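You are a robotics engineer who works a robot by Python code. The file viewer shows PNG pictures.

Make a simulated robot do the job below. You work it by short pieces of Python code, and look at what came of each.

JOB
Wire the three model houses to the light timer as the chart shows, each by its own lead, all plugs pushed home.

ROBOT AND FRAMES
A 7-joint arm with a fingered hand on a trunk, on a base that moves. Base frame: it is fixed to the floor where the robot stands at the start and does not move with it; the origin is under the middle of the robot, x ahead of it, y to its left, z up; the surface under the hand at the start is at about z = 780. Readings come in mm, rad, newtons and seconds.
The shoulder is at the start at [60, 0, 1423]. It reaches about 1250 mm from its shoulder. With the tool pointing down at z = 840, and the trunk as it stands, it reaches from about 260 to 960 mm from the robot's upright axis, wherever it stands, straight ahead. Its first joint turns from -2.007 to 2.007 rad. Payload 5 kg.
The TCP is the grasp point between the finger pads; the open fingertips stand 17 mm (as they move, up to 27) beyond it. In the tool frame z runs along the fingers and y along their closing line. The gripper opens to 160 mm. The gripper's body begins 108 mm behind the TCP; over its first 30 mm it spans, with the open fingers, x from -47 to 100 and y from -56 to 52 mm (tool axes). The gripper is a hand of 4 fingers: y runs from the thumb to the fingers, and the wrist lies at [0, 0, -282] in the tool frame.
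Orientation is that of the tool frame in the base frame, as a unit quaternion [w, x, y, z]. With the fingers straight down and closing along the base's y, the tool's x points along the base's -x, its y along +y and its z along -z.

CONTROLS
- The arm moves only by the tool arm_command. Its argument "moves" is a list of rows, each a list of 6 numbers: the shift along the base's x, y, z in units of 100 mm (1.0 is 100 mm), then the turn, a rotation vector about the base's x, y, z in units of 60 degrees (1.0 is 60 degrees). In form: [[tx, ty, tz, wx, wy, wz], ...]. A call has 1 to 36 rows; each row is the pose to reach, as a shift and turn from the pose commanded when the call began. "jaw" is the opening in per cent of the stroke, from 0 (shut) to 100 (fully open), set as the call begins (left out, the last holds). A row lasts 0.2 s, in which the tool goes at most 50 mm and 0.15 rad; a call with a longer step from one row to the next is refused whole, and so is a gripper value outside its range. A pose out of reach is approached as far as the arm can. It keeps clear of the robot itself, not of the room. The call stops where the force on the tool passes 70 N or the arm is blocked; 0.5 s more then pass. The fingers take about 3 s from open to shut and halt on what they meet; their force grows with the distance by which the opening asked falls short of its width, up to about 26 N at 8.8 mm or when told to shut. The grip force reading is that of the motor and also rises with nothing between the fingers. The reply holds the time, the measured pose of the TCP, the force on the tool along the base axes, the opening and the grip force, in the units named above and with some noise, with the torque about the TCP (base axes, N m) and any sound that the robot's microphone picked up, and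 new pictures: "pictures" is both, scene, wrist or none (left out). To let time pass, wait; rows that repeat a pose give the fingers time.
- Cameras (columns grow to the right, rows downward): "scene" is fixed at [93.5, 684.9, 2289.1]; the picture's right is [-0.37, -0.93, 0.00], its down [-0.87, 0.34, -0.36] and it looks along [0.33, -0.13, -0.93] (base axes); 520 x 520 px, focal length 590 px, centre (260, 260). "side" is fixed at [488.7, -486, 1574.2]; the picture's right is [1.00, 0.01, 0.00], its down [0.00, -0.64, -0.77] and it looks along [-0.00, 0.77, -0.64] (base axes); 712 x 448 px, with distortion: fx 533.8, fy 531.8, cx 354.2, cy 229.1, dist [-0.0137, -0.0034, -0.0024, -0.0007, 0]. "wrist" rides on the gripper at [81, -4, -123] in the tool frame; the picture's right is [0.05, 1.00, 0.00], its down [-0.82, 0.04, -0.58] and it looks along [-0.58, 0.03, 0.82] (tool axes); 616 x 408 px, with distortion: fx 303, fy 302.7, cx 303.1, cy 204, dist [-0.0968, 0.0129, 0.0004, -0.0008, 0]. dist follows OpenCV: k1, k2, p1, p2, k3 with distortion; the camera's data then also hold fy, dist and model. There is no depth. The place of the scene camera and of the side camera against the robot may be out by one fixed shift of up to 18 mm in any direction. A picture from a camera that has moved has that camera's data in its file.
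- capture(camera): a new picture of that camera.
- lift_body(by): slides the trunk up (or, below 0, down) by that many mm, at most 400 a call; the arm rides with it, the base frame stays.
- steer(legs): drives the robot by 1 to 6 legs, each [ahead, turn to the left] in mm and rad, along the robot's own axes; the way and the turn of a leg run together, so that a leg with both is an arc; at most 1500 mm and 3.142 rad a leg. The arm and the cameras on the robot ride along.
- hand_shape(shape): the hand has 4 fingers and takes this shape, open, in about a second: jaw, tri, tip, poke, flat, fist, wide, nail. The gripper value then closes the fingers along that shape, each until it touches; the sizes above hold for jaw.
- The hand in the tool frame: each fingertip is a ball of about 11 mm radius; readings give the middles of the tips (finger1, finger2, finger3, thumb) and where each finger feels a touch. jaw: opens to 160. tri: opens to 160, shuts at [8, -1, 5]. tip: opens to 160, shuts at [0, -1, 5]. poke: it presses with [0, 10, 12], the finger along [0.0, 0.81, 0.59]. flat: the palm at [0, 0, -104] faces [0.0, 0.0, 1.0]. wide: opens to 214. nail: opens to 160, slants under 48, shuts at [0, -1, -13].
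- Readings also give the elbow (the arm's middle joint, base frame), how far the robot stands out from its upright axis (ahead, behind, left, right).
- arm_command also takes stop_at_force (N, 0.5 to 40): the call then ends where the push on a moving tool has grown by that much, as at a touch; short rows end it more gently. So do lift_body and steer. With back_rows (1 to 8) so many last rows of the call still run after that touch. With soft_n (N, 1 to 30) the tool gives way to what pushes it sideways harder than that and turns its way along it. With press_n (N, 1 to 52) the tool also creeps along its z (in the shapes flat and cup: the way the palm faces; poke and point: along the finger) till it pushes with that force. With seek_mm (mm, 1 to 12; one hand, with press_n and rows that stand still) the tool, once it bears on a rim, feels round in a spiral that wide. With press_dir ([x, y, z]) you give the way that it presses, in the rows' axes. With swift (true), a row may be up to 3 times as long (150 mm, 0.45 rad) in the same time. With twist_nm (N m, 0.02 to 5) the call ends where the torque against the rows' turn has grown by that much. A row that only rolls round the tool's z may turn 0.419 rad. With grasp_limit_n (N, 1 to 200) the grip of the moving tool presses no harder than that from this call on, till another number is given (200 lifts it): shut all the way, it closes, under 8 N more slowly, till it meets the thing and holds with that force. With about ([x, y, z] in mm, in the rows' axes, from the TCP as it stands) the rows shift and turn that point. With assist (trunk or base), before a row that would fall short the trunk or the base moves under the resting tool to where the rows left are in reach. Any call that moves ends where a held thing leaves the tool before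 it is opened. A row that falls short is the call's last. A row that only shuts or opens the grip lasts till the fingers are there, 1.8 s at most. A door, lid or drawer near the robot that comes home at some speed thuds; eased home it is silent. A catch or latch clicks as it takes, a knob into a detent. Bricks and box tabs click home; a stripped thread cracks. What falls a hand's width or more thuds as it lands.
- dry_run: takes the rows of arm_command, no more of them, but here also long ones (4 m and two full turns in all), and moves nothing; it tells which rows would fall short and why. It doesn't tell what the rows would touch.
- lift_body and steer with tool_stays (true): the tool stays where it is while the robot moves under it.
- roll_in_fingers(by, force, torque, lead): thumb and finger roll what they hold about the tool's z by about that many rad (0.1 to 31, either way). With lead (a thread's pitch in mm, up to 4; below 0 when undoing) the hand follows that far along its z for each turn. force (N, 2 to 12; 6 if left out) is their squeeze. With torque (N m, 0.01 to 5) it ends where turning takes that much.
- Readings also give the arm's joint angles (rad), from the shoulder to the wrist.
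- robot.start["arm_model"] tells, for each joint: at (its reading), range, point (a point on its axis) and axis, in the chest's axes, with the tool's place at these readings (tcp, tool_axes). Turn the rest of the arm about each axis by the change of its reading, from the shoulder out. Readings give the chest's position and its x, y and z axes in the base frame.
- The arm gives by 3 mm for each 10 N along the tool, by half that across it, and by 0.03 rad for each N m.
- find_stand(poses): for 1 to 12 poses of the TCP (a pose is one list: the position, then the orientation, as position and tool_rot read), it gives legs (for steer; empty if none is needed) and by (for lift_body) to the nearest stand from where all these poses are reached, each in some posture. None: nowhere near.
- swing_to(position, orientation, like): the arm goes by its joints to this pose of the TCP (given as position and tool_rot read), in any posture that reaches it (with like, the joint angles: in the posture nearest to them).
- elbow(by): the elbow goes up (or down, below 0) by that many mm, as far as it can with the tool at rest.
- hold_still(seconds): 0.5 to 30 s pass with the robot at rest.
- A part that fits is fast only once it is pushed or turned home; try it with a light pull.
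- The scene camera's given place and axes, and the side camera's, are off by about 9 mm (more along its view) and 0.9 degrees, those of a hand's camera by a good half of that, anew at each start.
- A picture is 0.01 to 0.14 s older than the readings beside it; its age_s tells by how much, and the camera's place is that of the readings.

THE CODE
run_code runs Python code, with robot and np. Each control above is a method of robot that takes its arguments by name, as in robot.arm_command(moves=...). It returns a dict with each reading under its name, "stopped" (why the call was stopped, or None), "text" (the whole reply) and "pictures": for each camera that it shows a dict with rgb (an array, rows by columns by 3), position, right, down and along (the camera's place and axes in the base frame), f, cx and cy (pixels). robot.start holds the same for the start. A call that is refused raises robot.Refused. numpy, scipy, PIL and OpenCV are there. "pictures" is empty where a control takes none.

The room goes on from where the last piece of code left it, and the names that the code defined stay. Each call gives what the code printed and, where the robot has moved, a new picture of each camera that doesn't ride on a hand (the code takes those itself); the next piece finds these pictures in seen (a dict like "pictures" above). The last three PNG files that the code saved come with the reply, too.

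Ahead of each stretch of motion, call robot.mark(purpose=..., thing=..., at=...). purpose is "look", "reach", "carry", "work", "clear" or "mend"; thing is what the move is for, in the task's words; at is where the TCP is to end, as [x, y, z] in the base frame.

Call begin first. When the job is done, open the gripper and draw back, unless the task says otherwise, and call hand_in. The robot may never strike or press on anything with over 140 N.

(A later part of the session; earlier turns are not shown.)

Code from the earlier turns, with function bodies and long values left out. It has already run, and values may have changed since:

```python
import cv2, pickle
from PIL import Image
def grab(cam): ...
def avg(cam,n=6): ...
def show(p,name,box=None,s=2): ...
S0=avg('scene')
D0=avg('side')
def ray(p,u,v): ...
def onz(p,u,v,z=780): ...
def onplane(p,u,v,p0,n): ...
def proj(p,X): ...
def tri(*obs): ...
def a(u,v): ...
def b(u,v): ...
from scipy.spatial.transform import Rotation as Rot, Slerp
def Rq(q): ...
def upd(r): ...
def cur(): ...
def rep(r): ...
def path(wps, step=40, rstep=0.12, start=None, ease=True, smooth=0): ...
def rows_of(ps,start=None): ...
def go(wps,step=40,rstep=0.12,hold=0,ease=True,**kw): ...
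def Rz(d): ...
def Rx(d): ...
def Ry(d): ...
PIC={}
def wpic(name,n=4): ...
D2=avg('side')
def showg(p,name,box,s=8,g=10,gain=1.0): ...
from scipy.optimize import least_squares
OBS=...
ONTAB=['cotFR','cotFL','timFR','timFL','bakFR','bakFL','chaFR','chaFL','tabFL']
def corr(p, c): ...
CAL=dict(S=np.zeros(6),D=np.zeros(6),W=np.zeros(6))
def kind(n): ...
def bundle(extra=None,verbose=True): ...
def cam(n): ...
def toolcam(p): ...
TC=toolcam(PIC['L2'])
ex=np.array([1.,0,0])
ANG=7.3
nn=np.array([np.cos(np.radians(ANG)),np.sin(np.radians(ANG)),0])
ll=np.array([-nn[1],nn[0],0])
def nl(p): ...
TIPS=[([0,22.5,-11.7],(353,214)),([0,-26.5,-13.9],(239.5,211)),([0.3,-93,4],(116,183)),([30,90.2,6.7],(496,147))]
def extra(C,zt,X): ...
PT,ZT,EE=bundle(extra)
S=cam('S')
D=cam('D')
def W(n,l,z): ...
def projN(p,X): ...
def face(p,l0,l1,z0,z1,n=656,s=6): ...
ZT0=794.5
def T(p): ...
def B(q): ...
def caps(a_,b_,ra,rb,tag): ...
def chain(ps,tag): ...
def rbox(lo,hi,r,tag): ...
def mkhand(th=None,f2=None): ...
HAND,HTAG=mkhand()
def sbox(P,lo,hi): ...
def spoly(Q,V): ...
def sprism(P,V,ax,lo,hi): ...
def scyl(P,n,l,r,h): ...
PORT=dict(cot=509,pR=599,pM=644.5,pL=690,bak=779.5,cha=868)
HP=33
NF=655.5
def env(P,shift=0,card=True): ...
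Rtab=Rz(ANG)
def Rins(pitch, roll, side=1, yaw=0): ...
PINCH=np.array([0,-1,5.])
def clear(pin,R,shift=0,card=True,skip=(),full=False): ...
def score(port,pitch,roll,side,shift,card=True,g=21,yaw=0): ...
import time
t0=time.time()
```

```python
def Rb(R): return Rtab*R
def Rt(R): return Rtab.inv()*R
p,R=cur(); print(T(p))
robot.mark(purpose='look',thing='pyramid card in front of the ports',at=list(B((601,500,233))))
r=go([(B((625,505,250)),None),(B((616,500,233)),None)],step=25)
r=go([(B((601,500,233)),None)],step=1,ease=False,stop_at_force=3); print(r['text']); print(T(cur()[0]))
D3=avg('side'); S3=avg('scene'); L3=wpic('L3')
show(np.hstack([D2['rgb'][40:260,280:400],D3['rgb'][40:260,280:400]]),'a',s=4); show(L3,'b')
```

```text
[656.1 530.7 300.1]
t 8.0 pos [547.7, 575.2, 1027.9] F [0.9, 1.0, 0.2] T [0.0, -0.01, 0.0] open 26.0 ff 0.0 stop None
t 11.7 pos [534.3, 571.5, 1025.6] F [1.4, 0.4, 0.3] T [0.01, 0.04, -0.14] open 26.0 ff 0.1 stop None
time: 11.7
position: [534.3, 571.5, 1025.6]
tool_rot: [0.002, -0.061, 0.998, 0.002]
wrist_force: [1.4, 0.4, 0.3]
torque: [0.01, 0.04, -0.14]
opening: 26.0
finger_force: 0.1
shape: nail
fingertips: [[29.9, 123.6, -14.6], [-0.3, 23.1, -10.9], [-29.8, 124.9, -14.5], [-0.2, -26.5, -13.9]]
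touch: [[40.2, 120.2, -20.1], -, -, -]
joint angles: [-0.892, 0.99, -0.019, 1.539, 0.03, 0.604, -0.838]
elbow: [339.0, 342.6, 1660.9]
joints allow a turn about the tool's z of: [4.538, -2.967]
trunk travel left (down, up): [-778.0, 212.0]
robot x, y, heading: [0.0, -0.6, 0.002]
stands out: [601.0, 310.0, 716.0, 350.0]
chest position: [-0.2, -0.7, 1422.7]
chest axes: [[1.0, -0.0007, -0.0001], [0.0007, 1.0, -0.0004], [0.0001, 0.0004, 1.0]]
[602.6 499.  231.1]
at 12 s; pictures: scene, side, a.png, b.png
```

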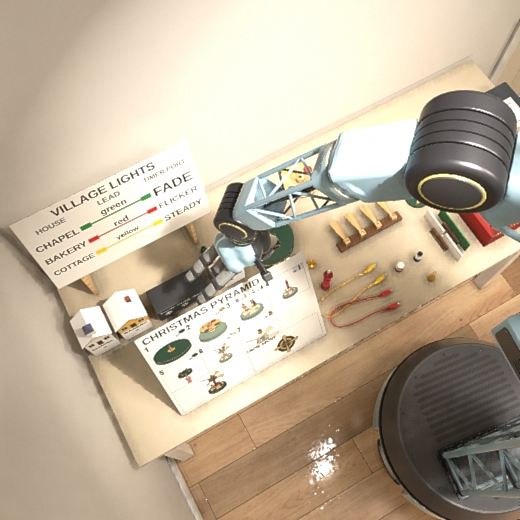

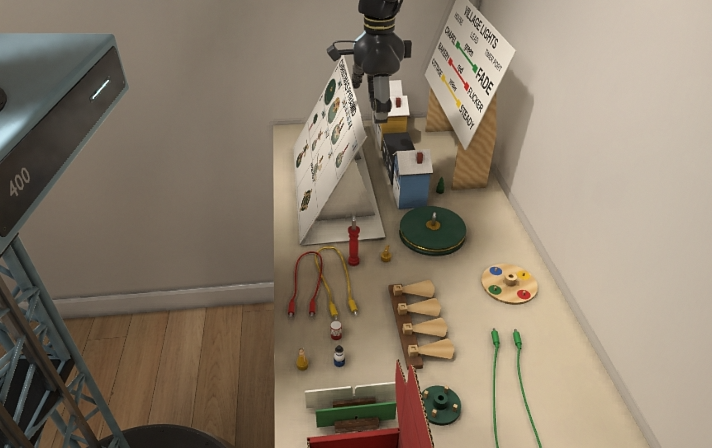

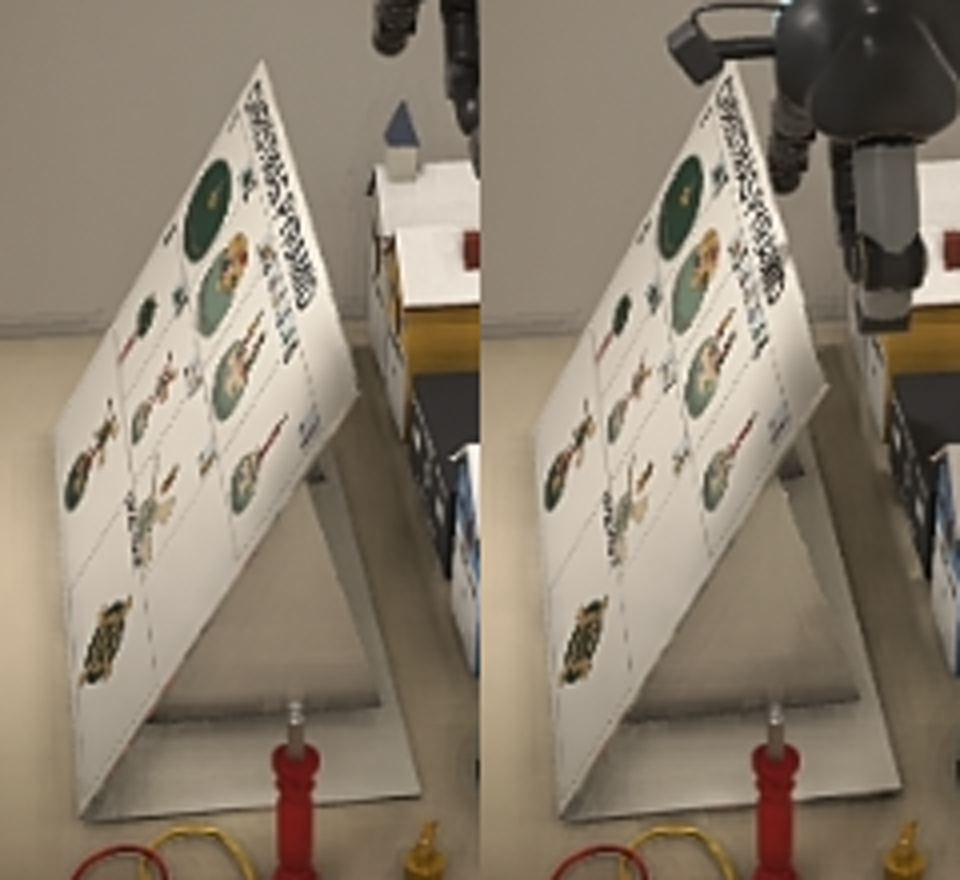

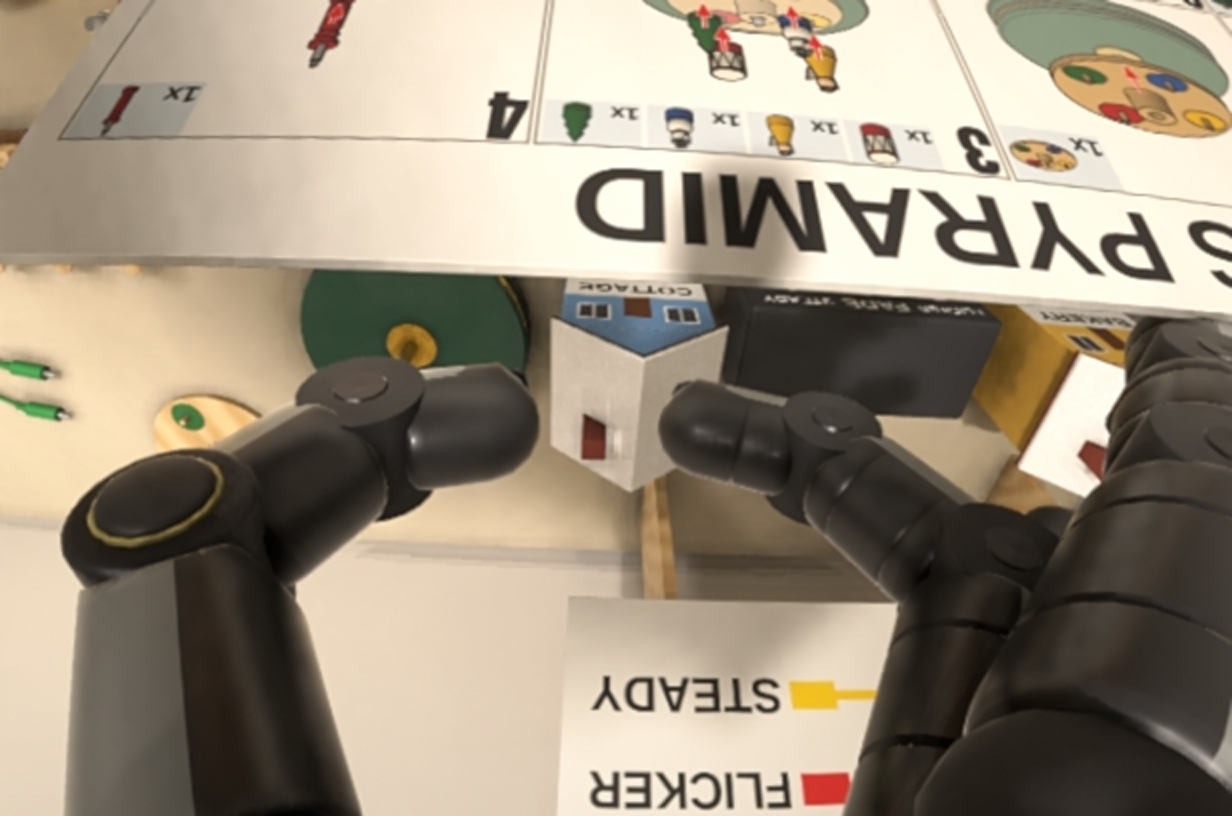

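```python
Image.fromarray(face(cam('L3'),560,730,830,866)).save('a.png')
robot.mark(purpose='clear',thing='pyramid card',at=list(B((650,400,320))))
ps=path([(B((613,499,234)),None)],step=3,ease=False); ps+=path([(B((630,490,265)),None),(B((650,400,320)),None)],step=30,start=ps[-1])
r=upd(robot.arm_command(moves=rows_of(ps))); rep(r)
r=upd(robot.hand_shape(shape='tip')); print(r['fingertips'])
robot.mark(purpose='reach',thing='stand from which the houses and all leads are in reach',at=list(cur()[0]))
r=upd(robot.steer(legs=[[0,1.571],[310,0],[0,-1.443]],tool_stays=True)); print(r['text'])
```

```text
t 14.1 pos [593.6, 478.3, 1117.2] F [0.7, -0.9, 0.6] T [0.01, 0.02, -0.01] open 26.0 ff 0.1 stop None
[[30.1, 122.4, -13.0], [0.7, 86.9, 6.7], [-29.8, 124.9, -14.5], [0.2, -89.3, 4.5]]
time: 46.0
position: [590.7, 488.3, 1116.1]
tool_rot: [0.002, -0.068, 0.998, -0.001]
wrist_force: [0.5, 0.0, -0.2]
torque: [-0.03, -0.02, -0.01]
opening: 159.5
finger_force: 0.2
shape: tip
fingertips: [[30.1, 122.4, -13.0], [0.5, 89.6, 6.0], [-29.8, 124.9, -14.5], [0.6, -93.1, 4.1]]
joint angles: [-0.195, 0.63, -0.037, 2.091, 0.045, 0.419, -1.442]
elbow: [370.6, 426.7, 1798.7]
trunk travel left (down, up): [-778.0, 212.0]
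robot x, y, heading: [-1.3, 313.1, 0.136]
stands out: [667.0, 310.0, 350.0, 350.0]
chest position: [1.4, 314.1, 1424.2]
chest axes: [[0.9903, 0.1391, -0.0001], [-0.1391, 0.9903, -0.0002], [0.0, 0.0002, 1.0]]
at 46 s; pictures: scene, side, a.png
```

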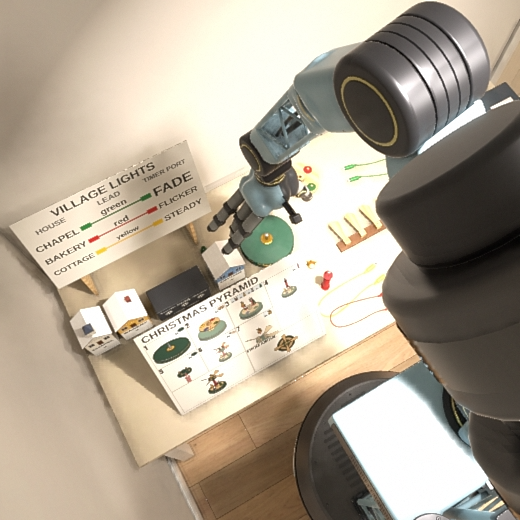

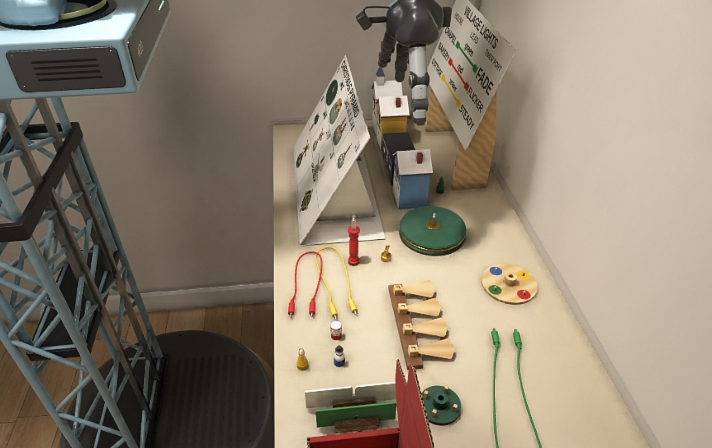

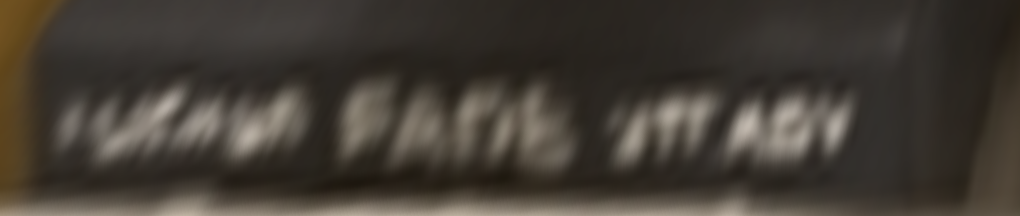

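```python
wpic('L4',6)
def overlay(n,name,pts,s=2,box=None):
    c=cam(n); im=PIC[n]['rgb']; box=box or (0,0,im.shape[1],im.shape[0])
    im=cv2.resize(im[box[1]:box[3],box[0]:box[2]],None,fx=s,fy=s,interpolation=cv2.INTER_CUBIC)
    for X in pts:
        if (X-c['position'])@c['along']<20: continue
        u,v=proj(c,X); 
        if abs(u)<3000 and abs(v)<3000: cv2.circle(im,(int((u-box[0]+.5)*s),int((v-box[1]+.5)*s)),2,(255,0,255),-1)
    Image.fromarray(im).save(name+'.png')
overlay('L4','a',list(PT.values()))
showg(S0,'b',(395,50,520,260),5); showg(D2,'c',(290,320,640,448),4)
for uv in [(273.6,130),(273.6,250),(273.6,330),(273.8,440)]: print(T(onz(D,*uv,ZT)))
```

```text
[363.1 888.2  -0.3]
[360.1 354.6  -0.3]
[358.7 130.4  -0.3]
[357.6 -88.4  -0.3]
at 46 s; pictures: a.png, b.png, c.png
```

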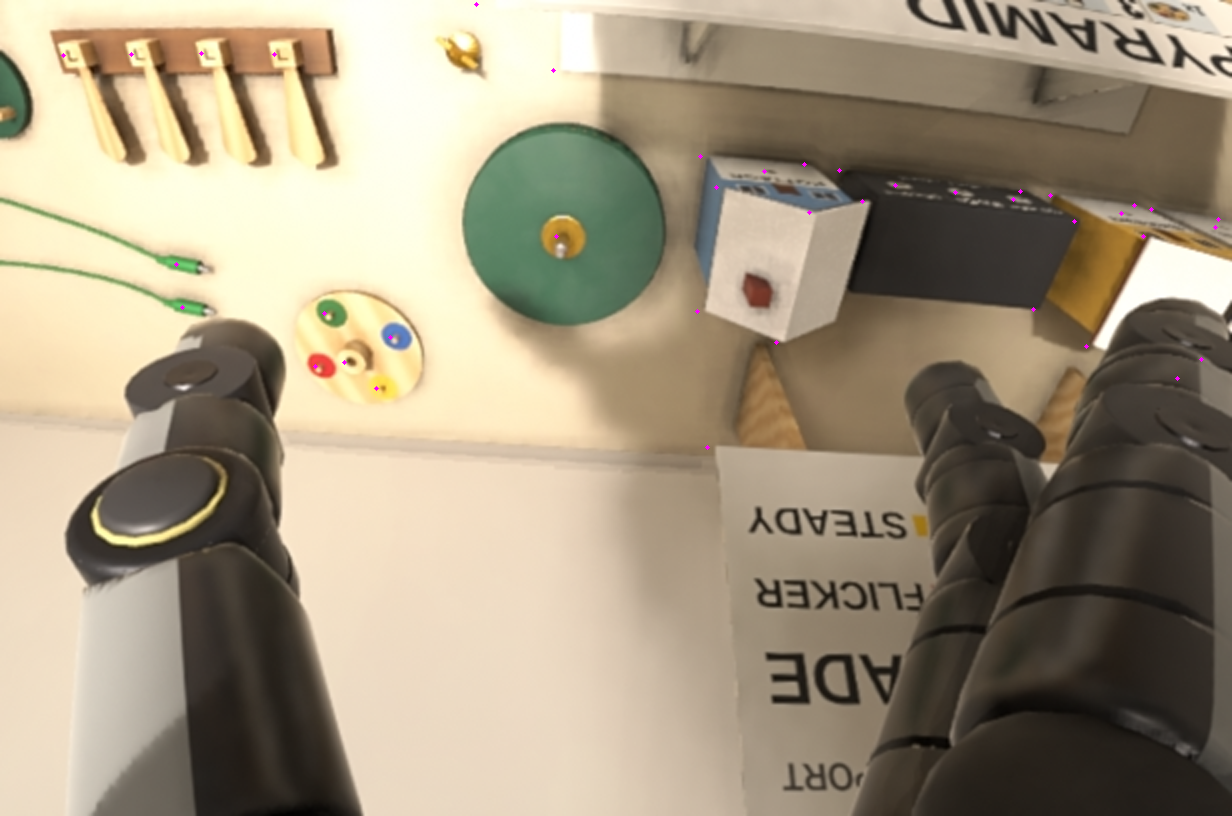

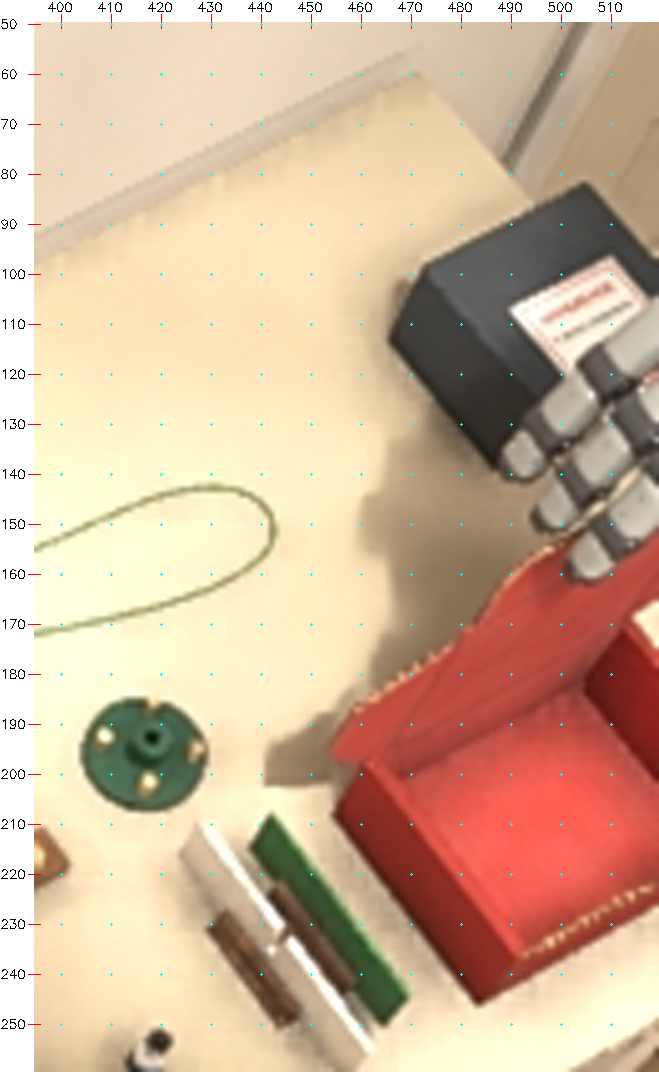

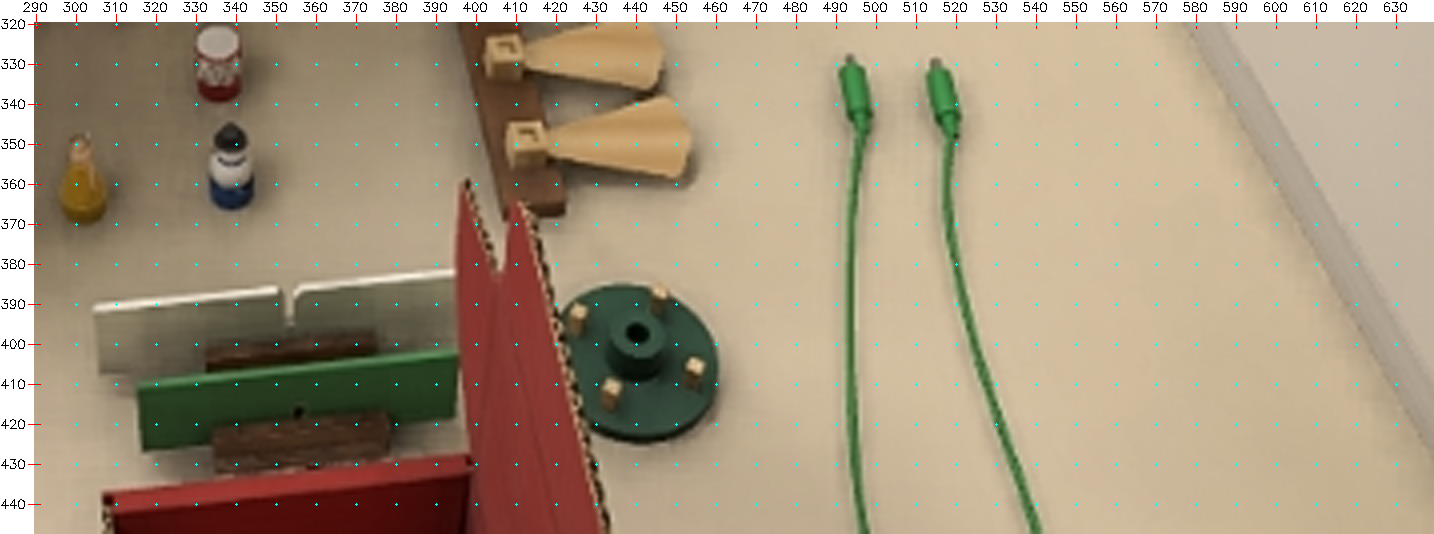

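```python
def Lcable(px): 
    P=np.array([T(onz(S,u,v,ZT0+2)) for u,v in px]); return P,np.linalg.norm(np.diff(P,axis=0),axis=1).sum()
P,L=Lcable([(354,165),(370,163),(385,159),(400,153.5),(415,146),(429,142.5),(438,144.5),(442.6,151),(439,158),(425,164.5),(410,169),(390,172.5),(375,175),(359.5,176.3)]); print(P,L)
P,L=Lcable([(364,272),(350,279),(335,288),(322,299),(318,307),(321,314),(330,316.5),(342,310),(352,300),(362,289),(374,282)]); print('y',L)
P,L=Lcable([(379,295.5),(360,299.5),(345,304),(333,310),(330,318),(333,324.5),(341,326.5),(355,323),(370,315),(386,308.5)]); print('r',L)
print('disp',T(onz(S,465,113,ZT0)),T(onz(S,489,141,ZT0)))
print('tier',T(onz(S,416.5,196,ZT0+6)),T(onz(S,416,184.5,ZT0+6)))
print('lid',T(tri((S,454,195),(D,398,359))[0]),T(tri((S,490,163),(D,411,364))[0]), T(tri((cam('W0'),485,176),(D,411,364))[0]))
print('paddle',T(onz(S,379,196.5,ZT0+30)), 'palette', T(onz(S,319,180,ZT0+6)))
showg(PIC['L4'],'a',(0,0,230,210),5); showg(PIC['L4'],'b',(260,20,580,180),4)
```

```text
[[ 792.3   37.7    2. ]
 [ 775.    -5.3    2. ]
 [ 764.5  -49.6    2. ]
 [ 758.1  -96.8    2. ]
 [ 757.  -148.2    2. ]
 [ 746.4 -189.8    2. ]
 [ 728.  -208.3    2. ]
 [ 703.9 -207.1    2. ]
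 [ 690.3 -184.6    2. ]
 [ 692.8 -137.9    2. ]
 [ 702.1  -92.7    2. ]
 [ 721.1  -37.4    2. ]
 [ 735.6    3.8    2. ]
 [ 754.    44.     2. ]] 549.5919227548887
y 359.04018390168756
r 319.93332846144625
disp [ 776.6 -341.1    0. ] [ 664.8 -343.5    0. ]
tier [621.5 -57.5   6. ] [651.7 -77.    6. ]
lid [540.3 -70.7 147.6] [ 539.9 -145.3  238. ] [ 534.  -177.   271.3]
paddle [664.1  43.8  30. ] palette [799.4 150.6   6. ]
at 46 s; pictures: a.png, b.png
```

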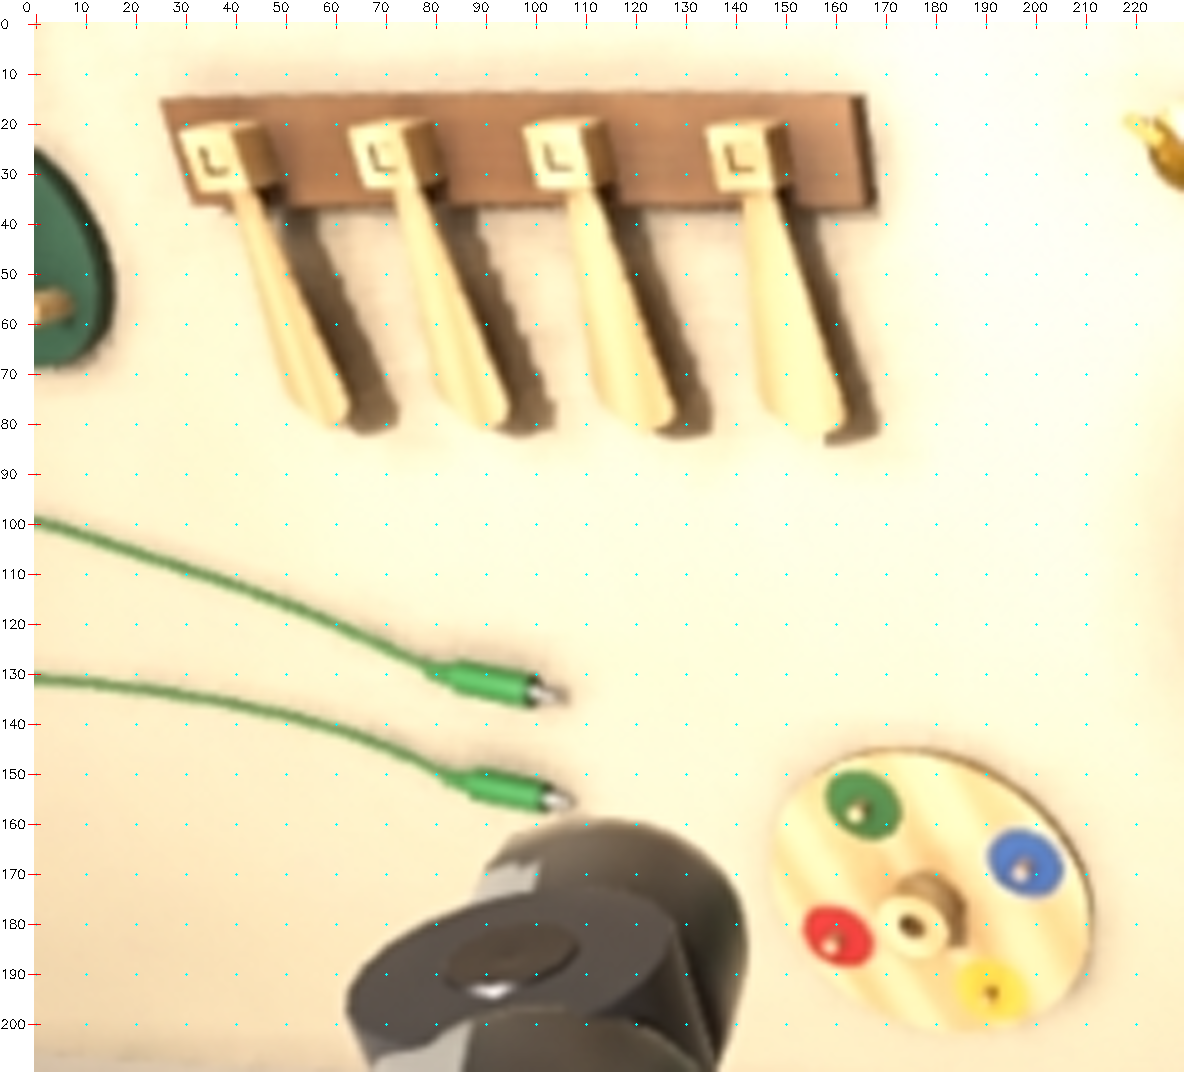

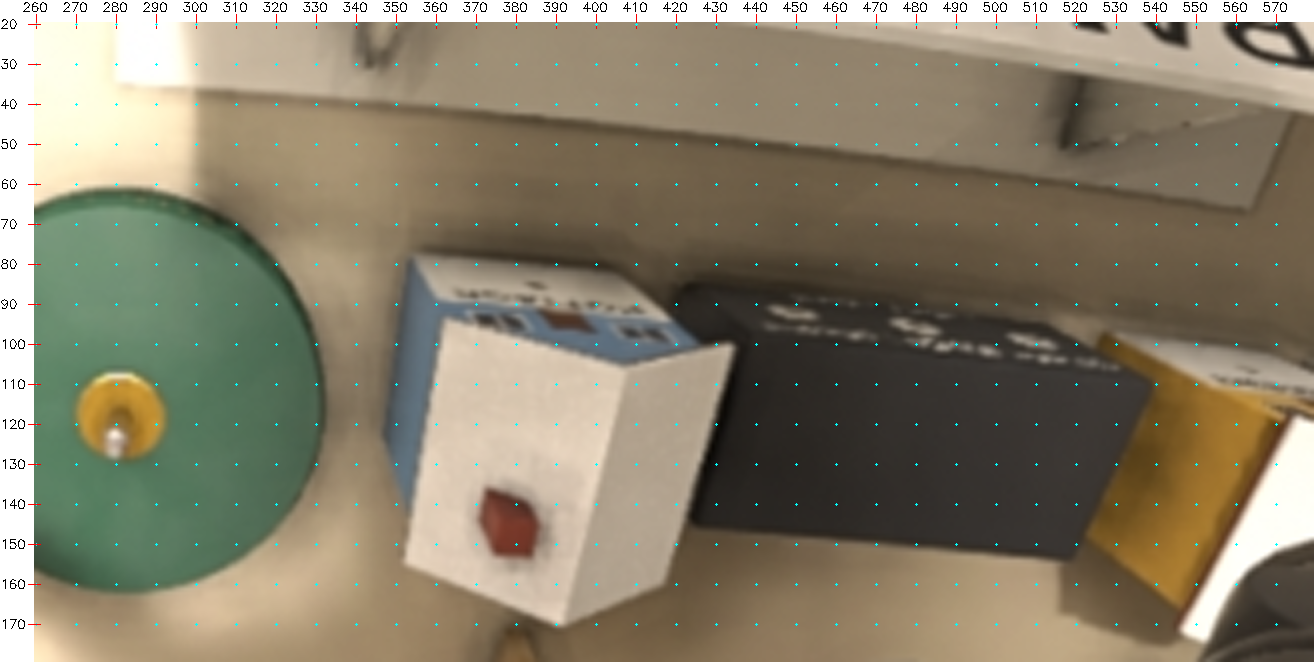

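```python
L4o=dict(bl1=(35.7,27.2),bl2=(69.5,26.7),bl3=(104.5,26.8),bl4=(141,27.3),hub=(175,180.2),dg=(165.3,156),dr=(160.3,182.4),db=(197.7,167.7),dy=(191.2,193.6),g1=(94.5,153.3),g2=(91.7,132.3),brass=(281,118),cotFR=(354.5,78.5),cotport=(385,85.2),cotEaveFR=(361.5,94),cotEaveBR=(352.2,154.7),cotRidgeB=(391.3,170.3),cotRidgeF=(407.5,105.7),cotEaveFL=(434.5,100),pR=(449.5,92),pM=(479.7,95.7),pL=(509,99.3),timTBL=(519.5,154),timTFL=(538.5,109),bakFR=(526.5,97.3),bakEaveBR=(546,171.7),plateR=(280.5,35))
c4=corr(PIC['L4'],CAL['W'])
def f(x):
    R=Rot.from_euler('z',x[2]); c0=np.array([600,500,0.])
    return np.concatenate([proj(c4,R.apply(PT[k]-c0)+c0+[x[0],x[1],0])-uv for k,uv in L4o.items()])
s=least_squares(f,[0,0,0],x_scale=[1,1,.002]); print(s.x[:2],np.degrees(s.x[2]),np.sqrt(np.mean(s.fun**2))); print(dict(zip(L4o,s.fun.reshape(-1,2).round(1).tolist())))
```

```text
[-0.7  4.7] 0.105612456411023 0.6156351331717483
{'bl1': [-1.2, 0.2], 'bl2': [-0.9, 0.3], 'bl3': [-0.5, -0.2], 'bl4': [-0.9, -0.3], 'hub': [-0.3, 0.6], 'dg': [-0.4, 0.4], 'dr': [-0.2, 0.5], 'db': [-0.2, 0.7], 'dy': [-0.5, 0.5], 'g1': [-0.8, 0.3], 'g2': [-0.8, 0.1], 'brass': [0.2, -0.0], 'cotFR': [-1.2, -0.6], 'cotport': [0.2, 0.3], 'cotEaveFR': [0.3, -0.7], 'cotEaveBR': [-0.3, 0.6], 'cotRidgeB': [0.4, 0.6], 'cotRidgeF': [1.3, 0.0], 'cotEaveFL': [0.2, 0.3], 'pR': [1.1, 0.3], 'pM': [0.8, 0.0], 'pL': [0.4, 0.0], 'timTBL': [-0.0, -0.0], 'timTFL': [1.5, 1.0], 'bakFR': [1.2, -0.3], 'bakEaveBR': [0.3, 0.8], 'plateR': [-0.7, -0.3]}
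at 46 s; pictures: none, as the robot has not moved
```

```python
OFF=np.array([-0.7,4.7,0])
def T0(p): p=np.asarray(p,float); return np.stack([p@nn,p@ll,p[...,2]-ZT0],-1)
def T(p): return T0(np.asarray(p,float)-OFF)
def B(q): return q[0]*nn+q[1]*ll+np.array([0,0,q[2]+ZT0])+OFF
_env0=env
def env(P,shift=0,card=True):
    E=_env0(P,shift,card)
    E['palette']=scyl(P,831,196,55,23); E['paddles']=sbox(P,(582,20,0),(668,212,40)); E['tier']=scyl(P,621,-57,37,28)
    E['lid']=sbox(P,(380,-380,0),(548,-70,275)); E['disp']=sbox(P,(660,-480,0),(780,-338,70)); E['figs']=np.minimum(scyl(P,472,50,12,45),scyl(P,400,55,12,45)); E['boards']=sbox(P,(390,-70,0),(560,5,50))
    return E
def pose(pin,R): # table-frame pinch point and rotation -> base TCP pose
    Rb_=Rb(R); return B(pin)-Rb_.apply(PINCH),Rb_
def now():
    p,R=cur(); return T(p+R.apply(PINCH)),Rt(R)
def Rh(head,pitch,roll=0,side=1): return Rz(head)*Rins(pitch,roll,side)
CARD=dict(on=True)
def check(wps,skip=(),n=12,**kw):
    ps=path([pose(*w) for w in wps],step=n,rstep=0.04,ease=False,**kw); out=[]
    for p,R in ps: out.append((clear(T(p+R.apply(PINCH)),Rt(R),0,CARD['on'],skip),T(p+R.apply(PINCH)).round().tolist()))
    return min(out)
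def dry(wps):
    ps=path([pose(*w) for w in wps],step=120,rstep=0.4,ease=False); return robot.dry_run(moves=rows_of(ps))['text']
def gop(wps,**kw):
    r=go([pose(*w) for w in wps],**kw); print('  pinch',now()[0]); return r
Rg=Rh(75,34)
wps=[((690,250,270),Rh(140,8)),((745,90,150),Rh(85,30)),((754,48,55),Rg)]
print(check(wps)); print(dry(wps))
```

```text
((42.8, 'table', 'thumb'), [754.0, 48.0, 55.0])
every row is in reach
fingertips at the last pose, as now bent (base frame): [[866.0, 146.0, 882.0], [832.0, 136.0, 849.0], [861.0, 95.0, 850.0], [650.0, 160.0, 851.0]]
at 46 s; pictures: scene, side
```

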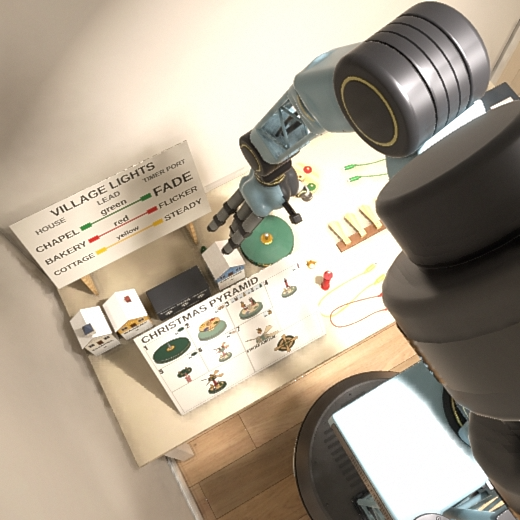

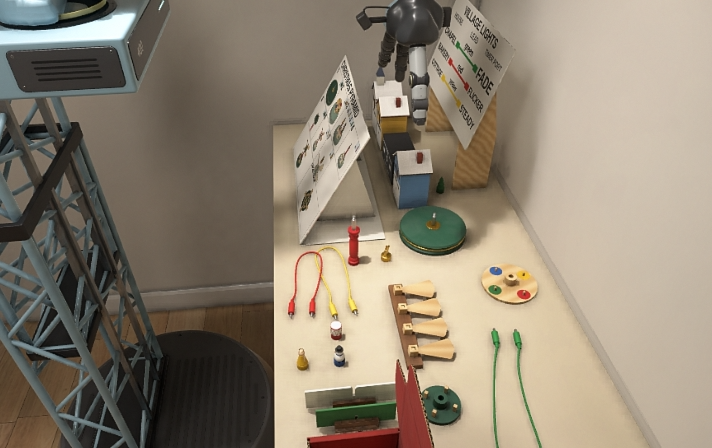

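```python
_path0=path
def path(wps,step=40,rstep=0.12,start=None,ease=True,smooth=1):
    ps=_path0(wps,step,rstep,start,ease)
    if ease and len(wps)>1 and len(ps)>4:
        for it in range(smooth):
            q=[start or cur()]+ps
            ps=[((q[i-1][0]+2*q[i][0]+q[i+1][0])/4,Rot.concatenate([q[i-1][1],q[i][1],q[i+1][1]]).mean([1,2,1])) for i in range(1,len(q)-1)]+[ps[-1]]
    return ps
robot.mark(purpose='reach',thing='green lead, first plug',at=list(pose((754,52,12),Rg)[0]))
r=gop(wps,jaw=13,hold=1); print(r['text'])
wpic('G1',8); show(PIC['G1'],'a')
```

```text
t 50.4 pos [743.0, 147.8, 853.8] F [0.6, -1.5, -0.2] T [0.0, -0.02, 0.0] open 21.8 ff 0.2 stop None
  pinch [755.6  50.4  55.2]
time: 50.4
position: [743.0, 147.8, 853.8]
tool_rot: [-0.195, 0.719, 0.63, 0.22]
wrist_force: [0.6, -1.5, -0.2]
torque: [0.0, -0.02, 0.0]
opening: 21.8
finger_force: 0.2
shape: tip
fingertips: [[29.7, 124.9, -14.7], [0.2, 19.5, 5.8], [-29.8, 124.9, -14.5], [0.1, -23.1, 4.7]]
joint angles: [0.597, 1.368, -0.007, 1.312, 0.794, 0.855, -0.981]
elbow: [506.6, 105.0, 1477.5]
joints allow a turn about the tool's z of: [4.189, -2.967]
trunk travel left (down, up): [-778.0, 212.0]
robot x, y, heading: [-1.3, 313.1, 0.136]
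stands out: [854.0, 310.0, 350.0, 481.0]
chest position: [0.2, 314.6, 1422.0]
chest axes: [[0.9902, 0.1396, -0.0001], [-0.1396, 0.9902, 0.0002], [0.0001, -0.0002, 1.0]]
at 50 s; pictures: scene, side, a.png
```

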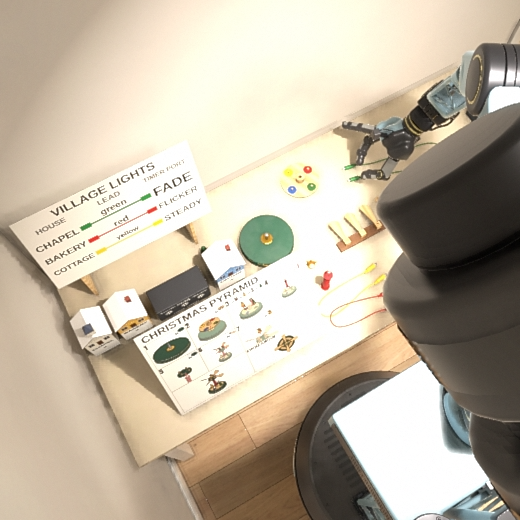

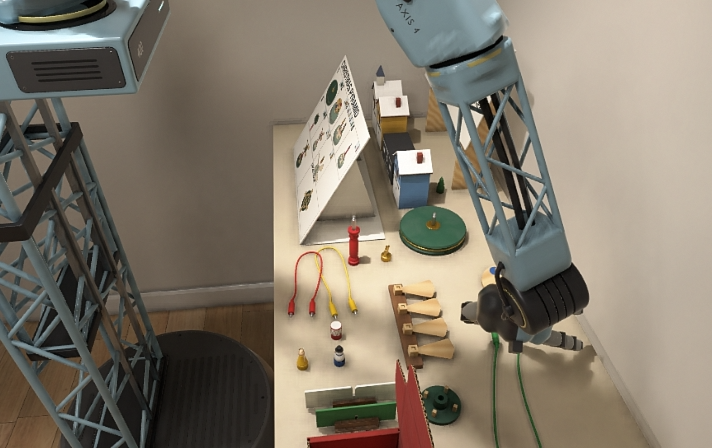

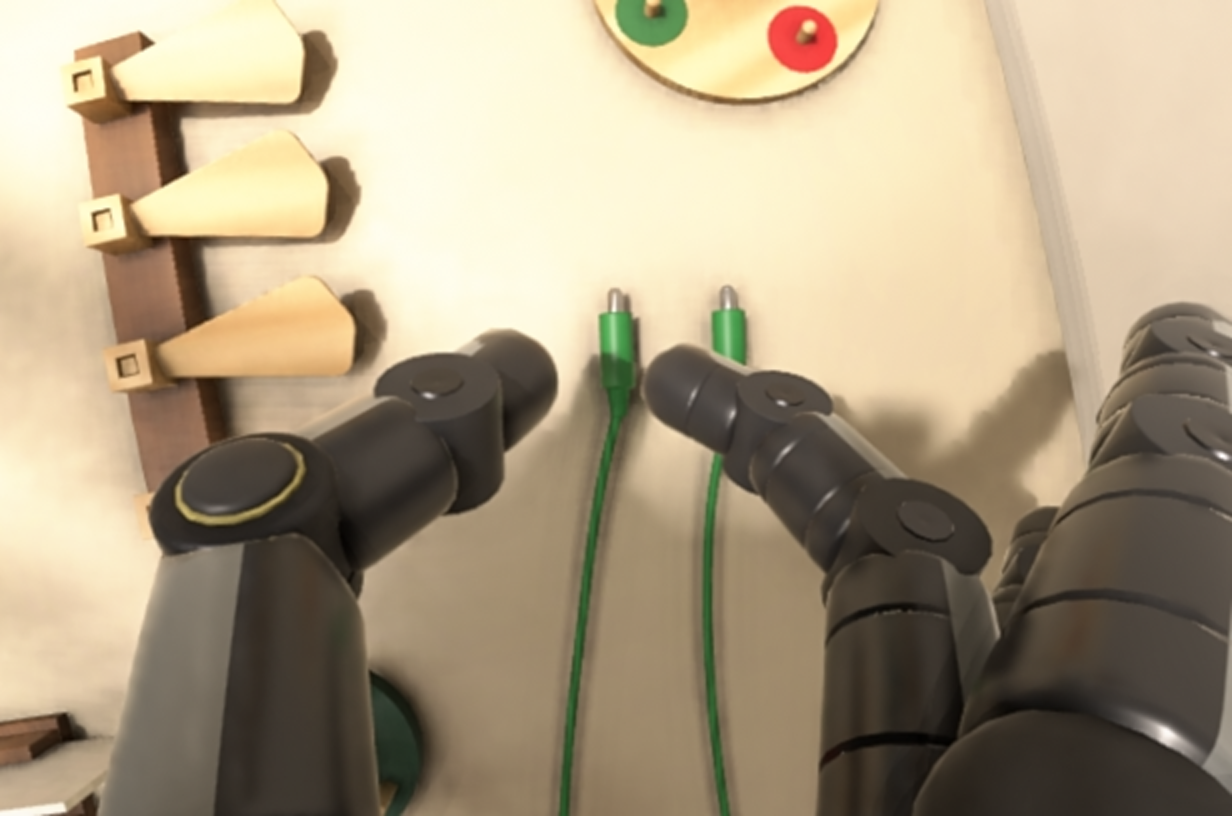

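```python
showg(PIC['G1'],'a',(240,130,400,230),9); showg(PIC['G1'],'b',(20,0,440,210),3,g=20)
```

```text
at 50 s; pictures: a.png, b.png
```

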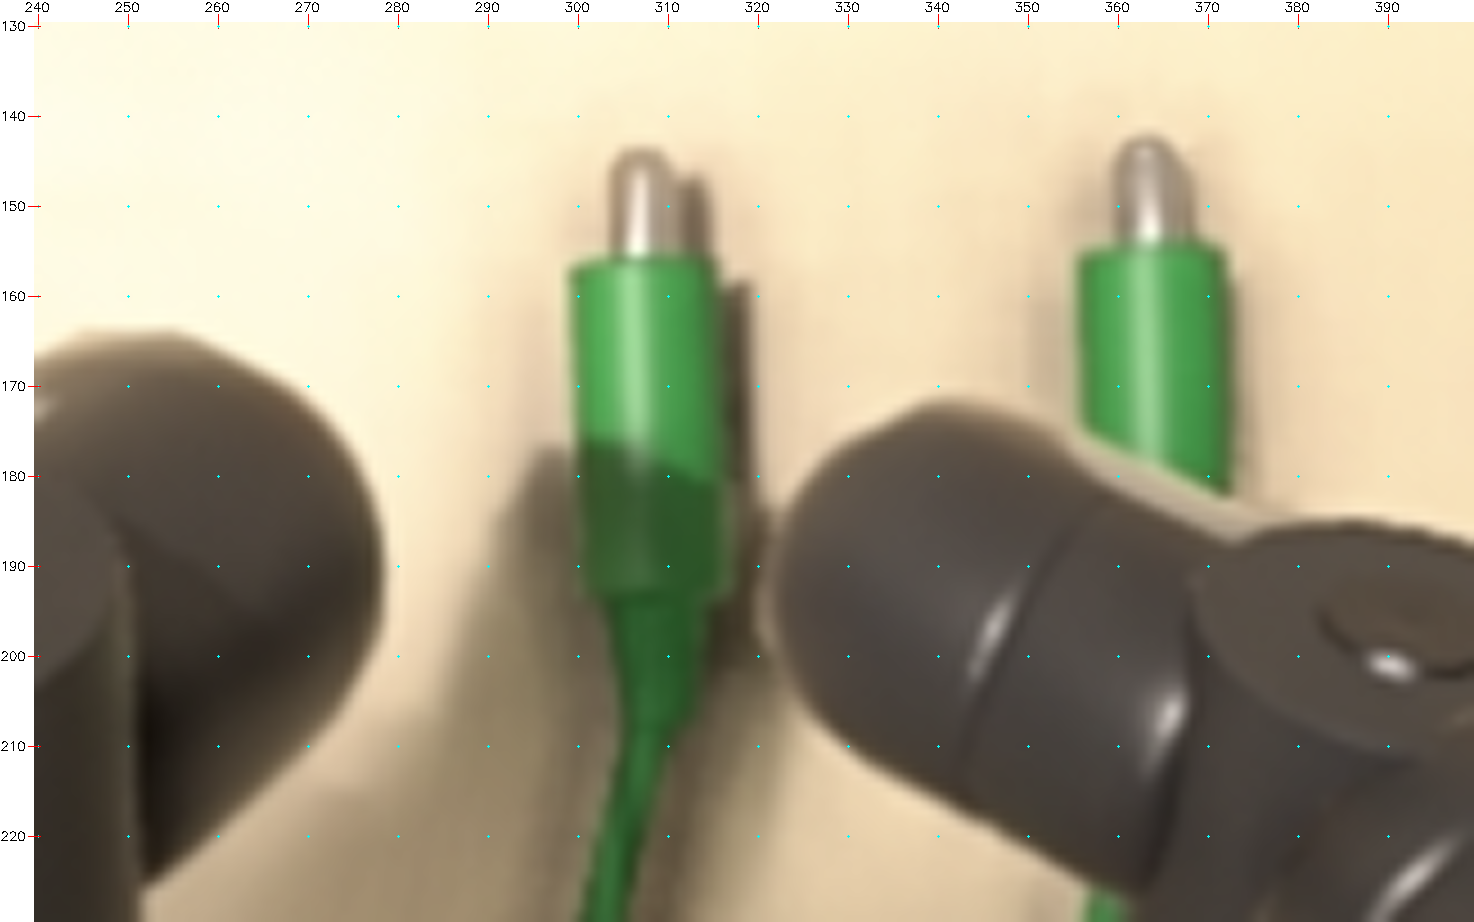

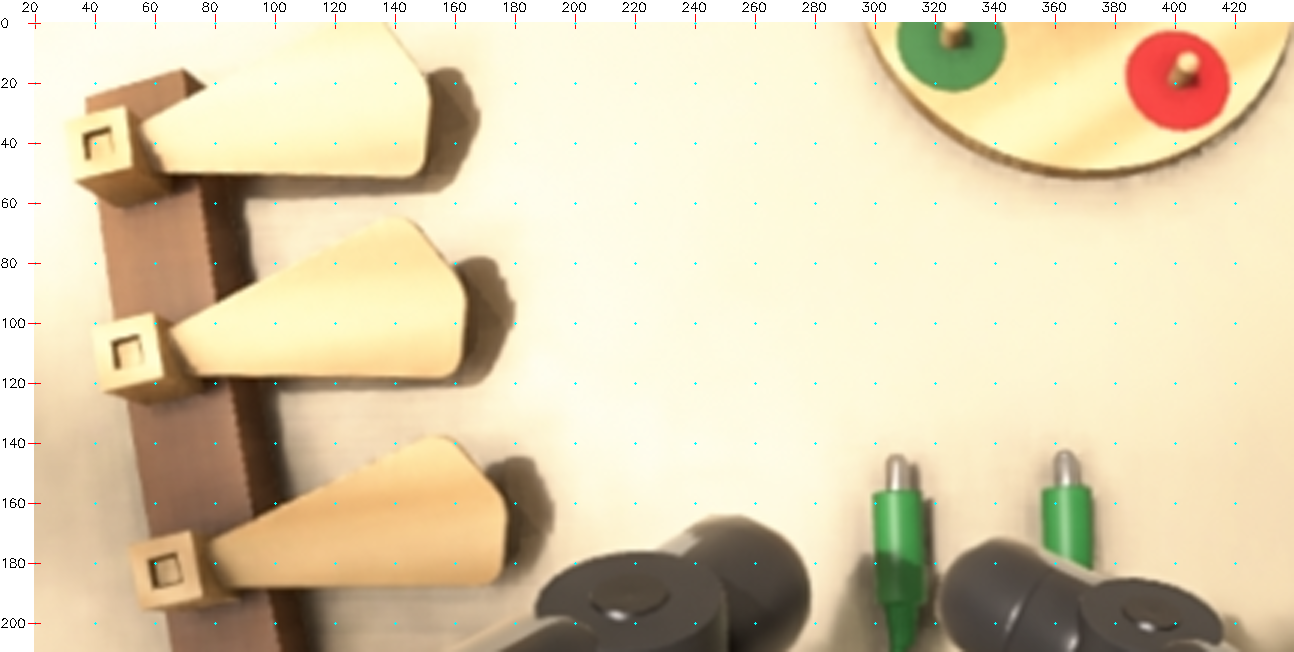

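```python
for k,uv in L4o.items(): OBS[k]['L4']=uv
for k,uv in dict(bl4=(41.3,40.3),bl3=(51,109.8),bl2=(63.7,182.4),dr=(400.7,19.2),dg=(325.3,6.3),g2=(308.1,174.7),g1=(364.6,172.7)).items(): OBS[k]['G1']=uv
PRE={'L1','L2','L3','W0'}; DRV=np.zeros(3)
def predrive(p,d):
    R=Rot.from_euler('z',d[2]); c0=np.array([600,500,0.]); q=dict(p); q['position']=R.apply(p['position']-c0)+c0+[d[0],d[1],0]
    for k in['right','down','along']: q[k]=R.apply(p[k])
    return q
# mean camera place in the tool frame
tcs=[toolcam(PIC[k]) for k in['L1','L2','L3','L4','G1']]
for t in tcs: print(t['position'],(t['right']*100),(t['along']*100))
TC=dict(tcs[0])
for k in['position','right','down','along']: TC[k]=np.mean([t[k] for t in tcs],0)
TIPS=[([0,22.5,-11.7],(353,214),3),([0,-26.5,-13.9],(239.5,211),3),([0.2,19.5,5.8],(343.3,193.3),1.2),([0.1,-23.1,4.7],(252.8,190),1.2)]
def bundle(verbose=True):
    from scipy.sparse import lil_matrix
    names=list(OBS); X0=np.array([PT[n] if n in PT else tri(*[(cam(c),*uv) for c,uv in OBS[n].items()])[0] for n in names])
    wn=sorted({c for n in names for c in OBS[n] if kind(c)=='W'}); o=22+6*len(wn)
    idx={c:[i for i,n in enumerate(names) if c in OBS[n]] for c in['S','D']+wn}; uvs={c:np.array([OBS[names[i]][c] for i in idx[c]]) for c in idx}
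    tab=[i for i,n in enumerate(names) if n in ONTAB]
    def un(x): return dict(S=x[0:6],D=x[6:12],W=x[12:18]),x[18],x[19:22],dict(zip(wn,x[22:o].reshape(-1,6))),x[o:].reshape(-1,3)
    def f(x):
        C,zt,d,e,X=un(x); r=[]
        for c in idx:
            p=corr(PIC[c],C[kind(c)]+e.get(c,0)); p=predrive(p,d) if c in PRE else p
            r.append(((np.array(projN(p,X[idx[c]])).T-uvs[c])/0.5).ravel())
        r.append((X[tab,2]-zt)/0.7); r.append([X[names.index('floor1'),2]/1.5])
        for k,(a_,b_) in dict(S=(14,.012),D=(14,.012),W=(3,.007)).items(): r+=[C[k][:3]/a_,C[k][3:]/b_]
        for k in wn: r+=[e[k][:3]/0.7,e[k][3:]/0.002]
        r.append(d/[5,5,.004]); c=corr(TC,C['W'])
        for t,uv,sg in TIPS: r.append((proj(c,t)-uv)/sg)
        if ZMEAS: r.append([(zt-ZMEAS)/0.5])
        return np.concatenate(r)
    x0=np.r_[CAL['S'],CAL['D'],CAL['W'],ZT,DRV,np.zeros(6*len(wn)),X0.ravel()]
    s=least_squares(f,x0,loss='soft_l1',x_scale='jac',max_nfev=40); C,zt,d,e,X=un(s.x); CAL.update(C); DRV[:]=d
    for k in C: print(k,C[k][:3],np.degrees(C[k][3:]).round(2).tolist())
    print('table',zt,'drive',d[:2],np.degrees(d[2]),'rms',np.sqrt(np.mean(s.fun**2)))
    for k in wn: print(k,e[k][:3],np.degrees(e[k][3:]).round(2).tolist())
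    return dict(zip(names,X)),zt,e
def cam(n):
    p=corr(PIC[n],CAL[kind(n)]+EE.get(n,0)); return predrive(p,DRV) if n in PRE else p
ZMEAS=None
PT,ZT,EE=bundle(); S=cam('S'); D=cam('D')
for t,uv,sg in TIPS: print(proj(corr(TC,CAL['W']),t),uv)
for n in ['cotport','pR','pM','pL','bakport','chaport','chaFL','chaFR','cotFR','timFL','cardTL','cardTR','plateR','tabFL','g1','g2']: print(n,T(PT[n]))
c=cam('G1')
for uv in [(307,143.5),(307.5,156.2),(308.7,193),(308.7,208)]: print(T(onz(c,*uv,ZT+5.5)))
TCg=corr(TC,CAL['W'])
for n,u,v,x in [('th mid',120,241,17),('th dip',218,191,15),('f2 dip',392,197,13),('f2 pip',463,259,14),('th outer',75,257,15),('th base',118,408,0)]: print(n,onplane(TCg,u,v,[x,0,0],ex))
```

```text
[  82.    -5.9 -123.6] [ 5.1 99.9 -0.1] [-57.7   3.   81.6]
[  82.2   -3.5 -123.9] [ 5.  99.9  0.2] [-57.9   2.7  81.5]
[  82.6   -2.5 -124.2] [ 5.2 99.9 -0.2] [-57.8   3.2  81.5]
[  81.6   -4.6 -123.4] [ 5.1 99.9  0. ] [-57.4   2.9  81.8]
[  81.8   -6.8 -122.7] [ 5.2 99.9  0. ] [-57.7   3.   81.7]
S [-4.2 14.  -2.4] [-0.26, -0.89, 0.83]
D [ 4.8  2.1 23.5] [0.25, 0.01, -0.1]
W [ 1.1 -0.6  5.5] [0.31, 0.07, -0.22]
table 778.727638468061 drive [-1.2  1. ] 0.05684750768524038 rms 0.5825885045678809
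G1 [0.2 0.  0.6] [-0.03, 0.03, 0.09]
L1 [ 0.4 -0.   0.1] [0.04, 0.03, -0.0]
L2 [-0.4 -0.1  0.1] [0.0, -0.06, -0.06]
L4 [ 0.1  0.2 -1.3] [-0.01, 0.02, -0.02]
[352.  214.8] (353, 214)
[240.1 212.8] (239.5, 211)
[341.3 192.7] (343.3, 193.3)
[253.7 189.9] (252.8, 190)
cotport [659.2 516.5  19. ]
pR [658.9 607.6  22.9]
pM [659.6 654.2  20.3]
pL [660.  700.4  19.6]
bakport [659.9 792.3  18.3]
chaport [660.4 882.9  15.7]
chaFL [660.8 916.9 -15.9]
chaFR [660.7 848.8 -15.7]
cotFR [660.2 478.4 -15.6]
timFL [660.7 728.4 -15.7]
cardTL [569.5 790.2 246. ]
cardTR [569.1 368.2 246. ]
plateR [610.1 370.8 -15.1]
tabFL [361.7 936.8 -15.8]
g1 [803.2  56.  -12.3]
g2 [764.   63.  -12.8]
[767.6  84.4 -10.3]
[766.   75.6 -10.3]
[761.4  50.4 -10.3]
[759.2  40.1 -10.3]
th mid [ 17.  -55.2 -53.2]
th dip [ 15.  -33.  -20.4]
f2 dip [ 13.   36.7 -15.7]
f2 pip [ 14.   51.4 -51.8]
th outer [ 15.  -67.  -59.1]
th base [  0.  -42.8 -92.5]
at 50 s; pictures: none, as the robot has not moved
```

```python
rs=[robot.capture(camera='wrist') for i in range(8)]
print(rs[0].keys()); print(rs[0]['text'])
for r in rs: print(r.get('position'),r.get('tool_rot'),r['pictures']['wrist']['position'],r['pictures']['wrist']['along'].tolist())
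for k in['L1','L2','L3','L4','G1']: print(k,PIC[k]['tcp'],PIC[k]['position'])
```

```text
dict_keys(['stopped', 'text', 'taken', 'pictures'])
taken
None None [ 736.6  147.3 1001.3] [0.0239, -0.0214, -0.9995]
None None [ 736.6  147.3 1001.3] [0.0239, -0.0214, -0.9995]
None None [ 736.6  147.3 1001.3] [0.0239, -0.0214, -0.9995]
None None [ 736.6  147.3 1001.3] [0.0239, -0.0214, -0.9995]
None None [ 736.6  147.3 1001.3] [0.0239, -0.0214, -0.9995]
None None [ 736.6  147.3 1001.3] [0.0239, -0.0214, -0.9995]
None None [ 736.6  147.3 1001.3] [0.0239, -0.0214, -0.9995]
None None [ 736.6  147.3 1001.3] [0.0239, -0.0214, -0.9995]
L1 [ 520.6  230.1 1080.8] [ 440.4  214.2 1204.7]
L2 [ 583.3  609.8 1094.6] [ 502.   595.6 1218.3]
L3 [ 534.3  571.5 1025.6] [ 452.2  558.4 1149.4]
L4 [ 590.7  488.3 1116.1] [ 510.   472.9 1239.2]
G1 [743.  147.8 853.8] [ 736.6  147.3 1001.3]
at 50 s; pictures: none, as the robot has not moved
```

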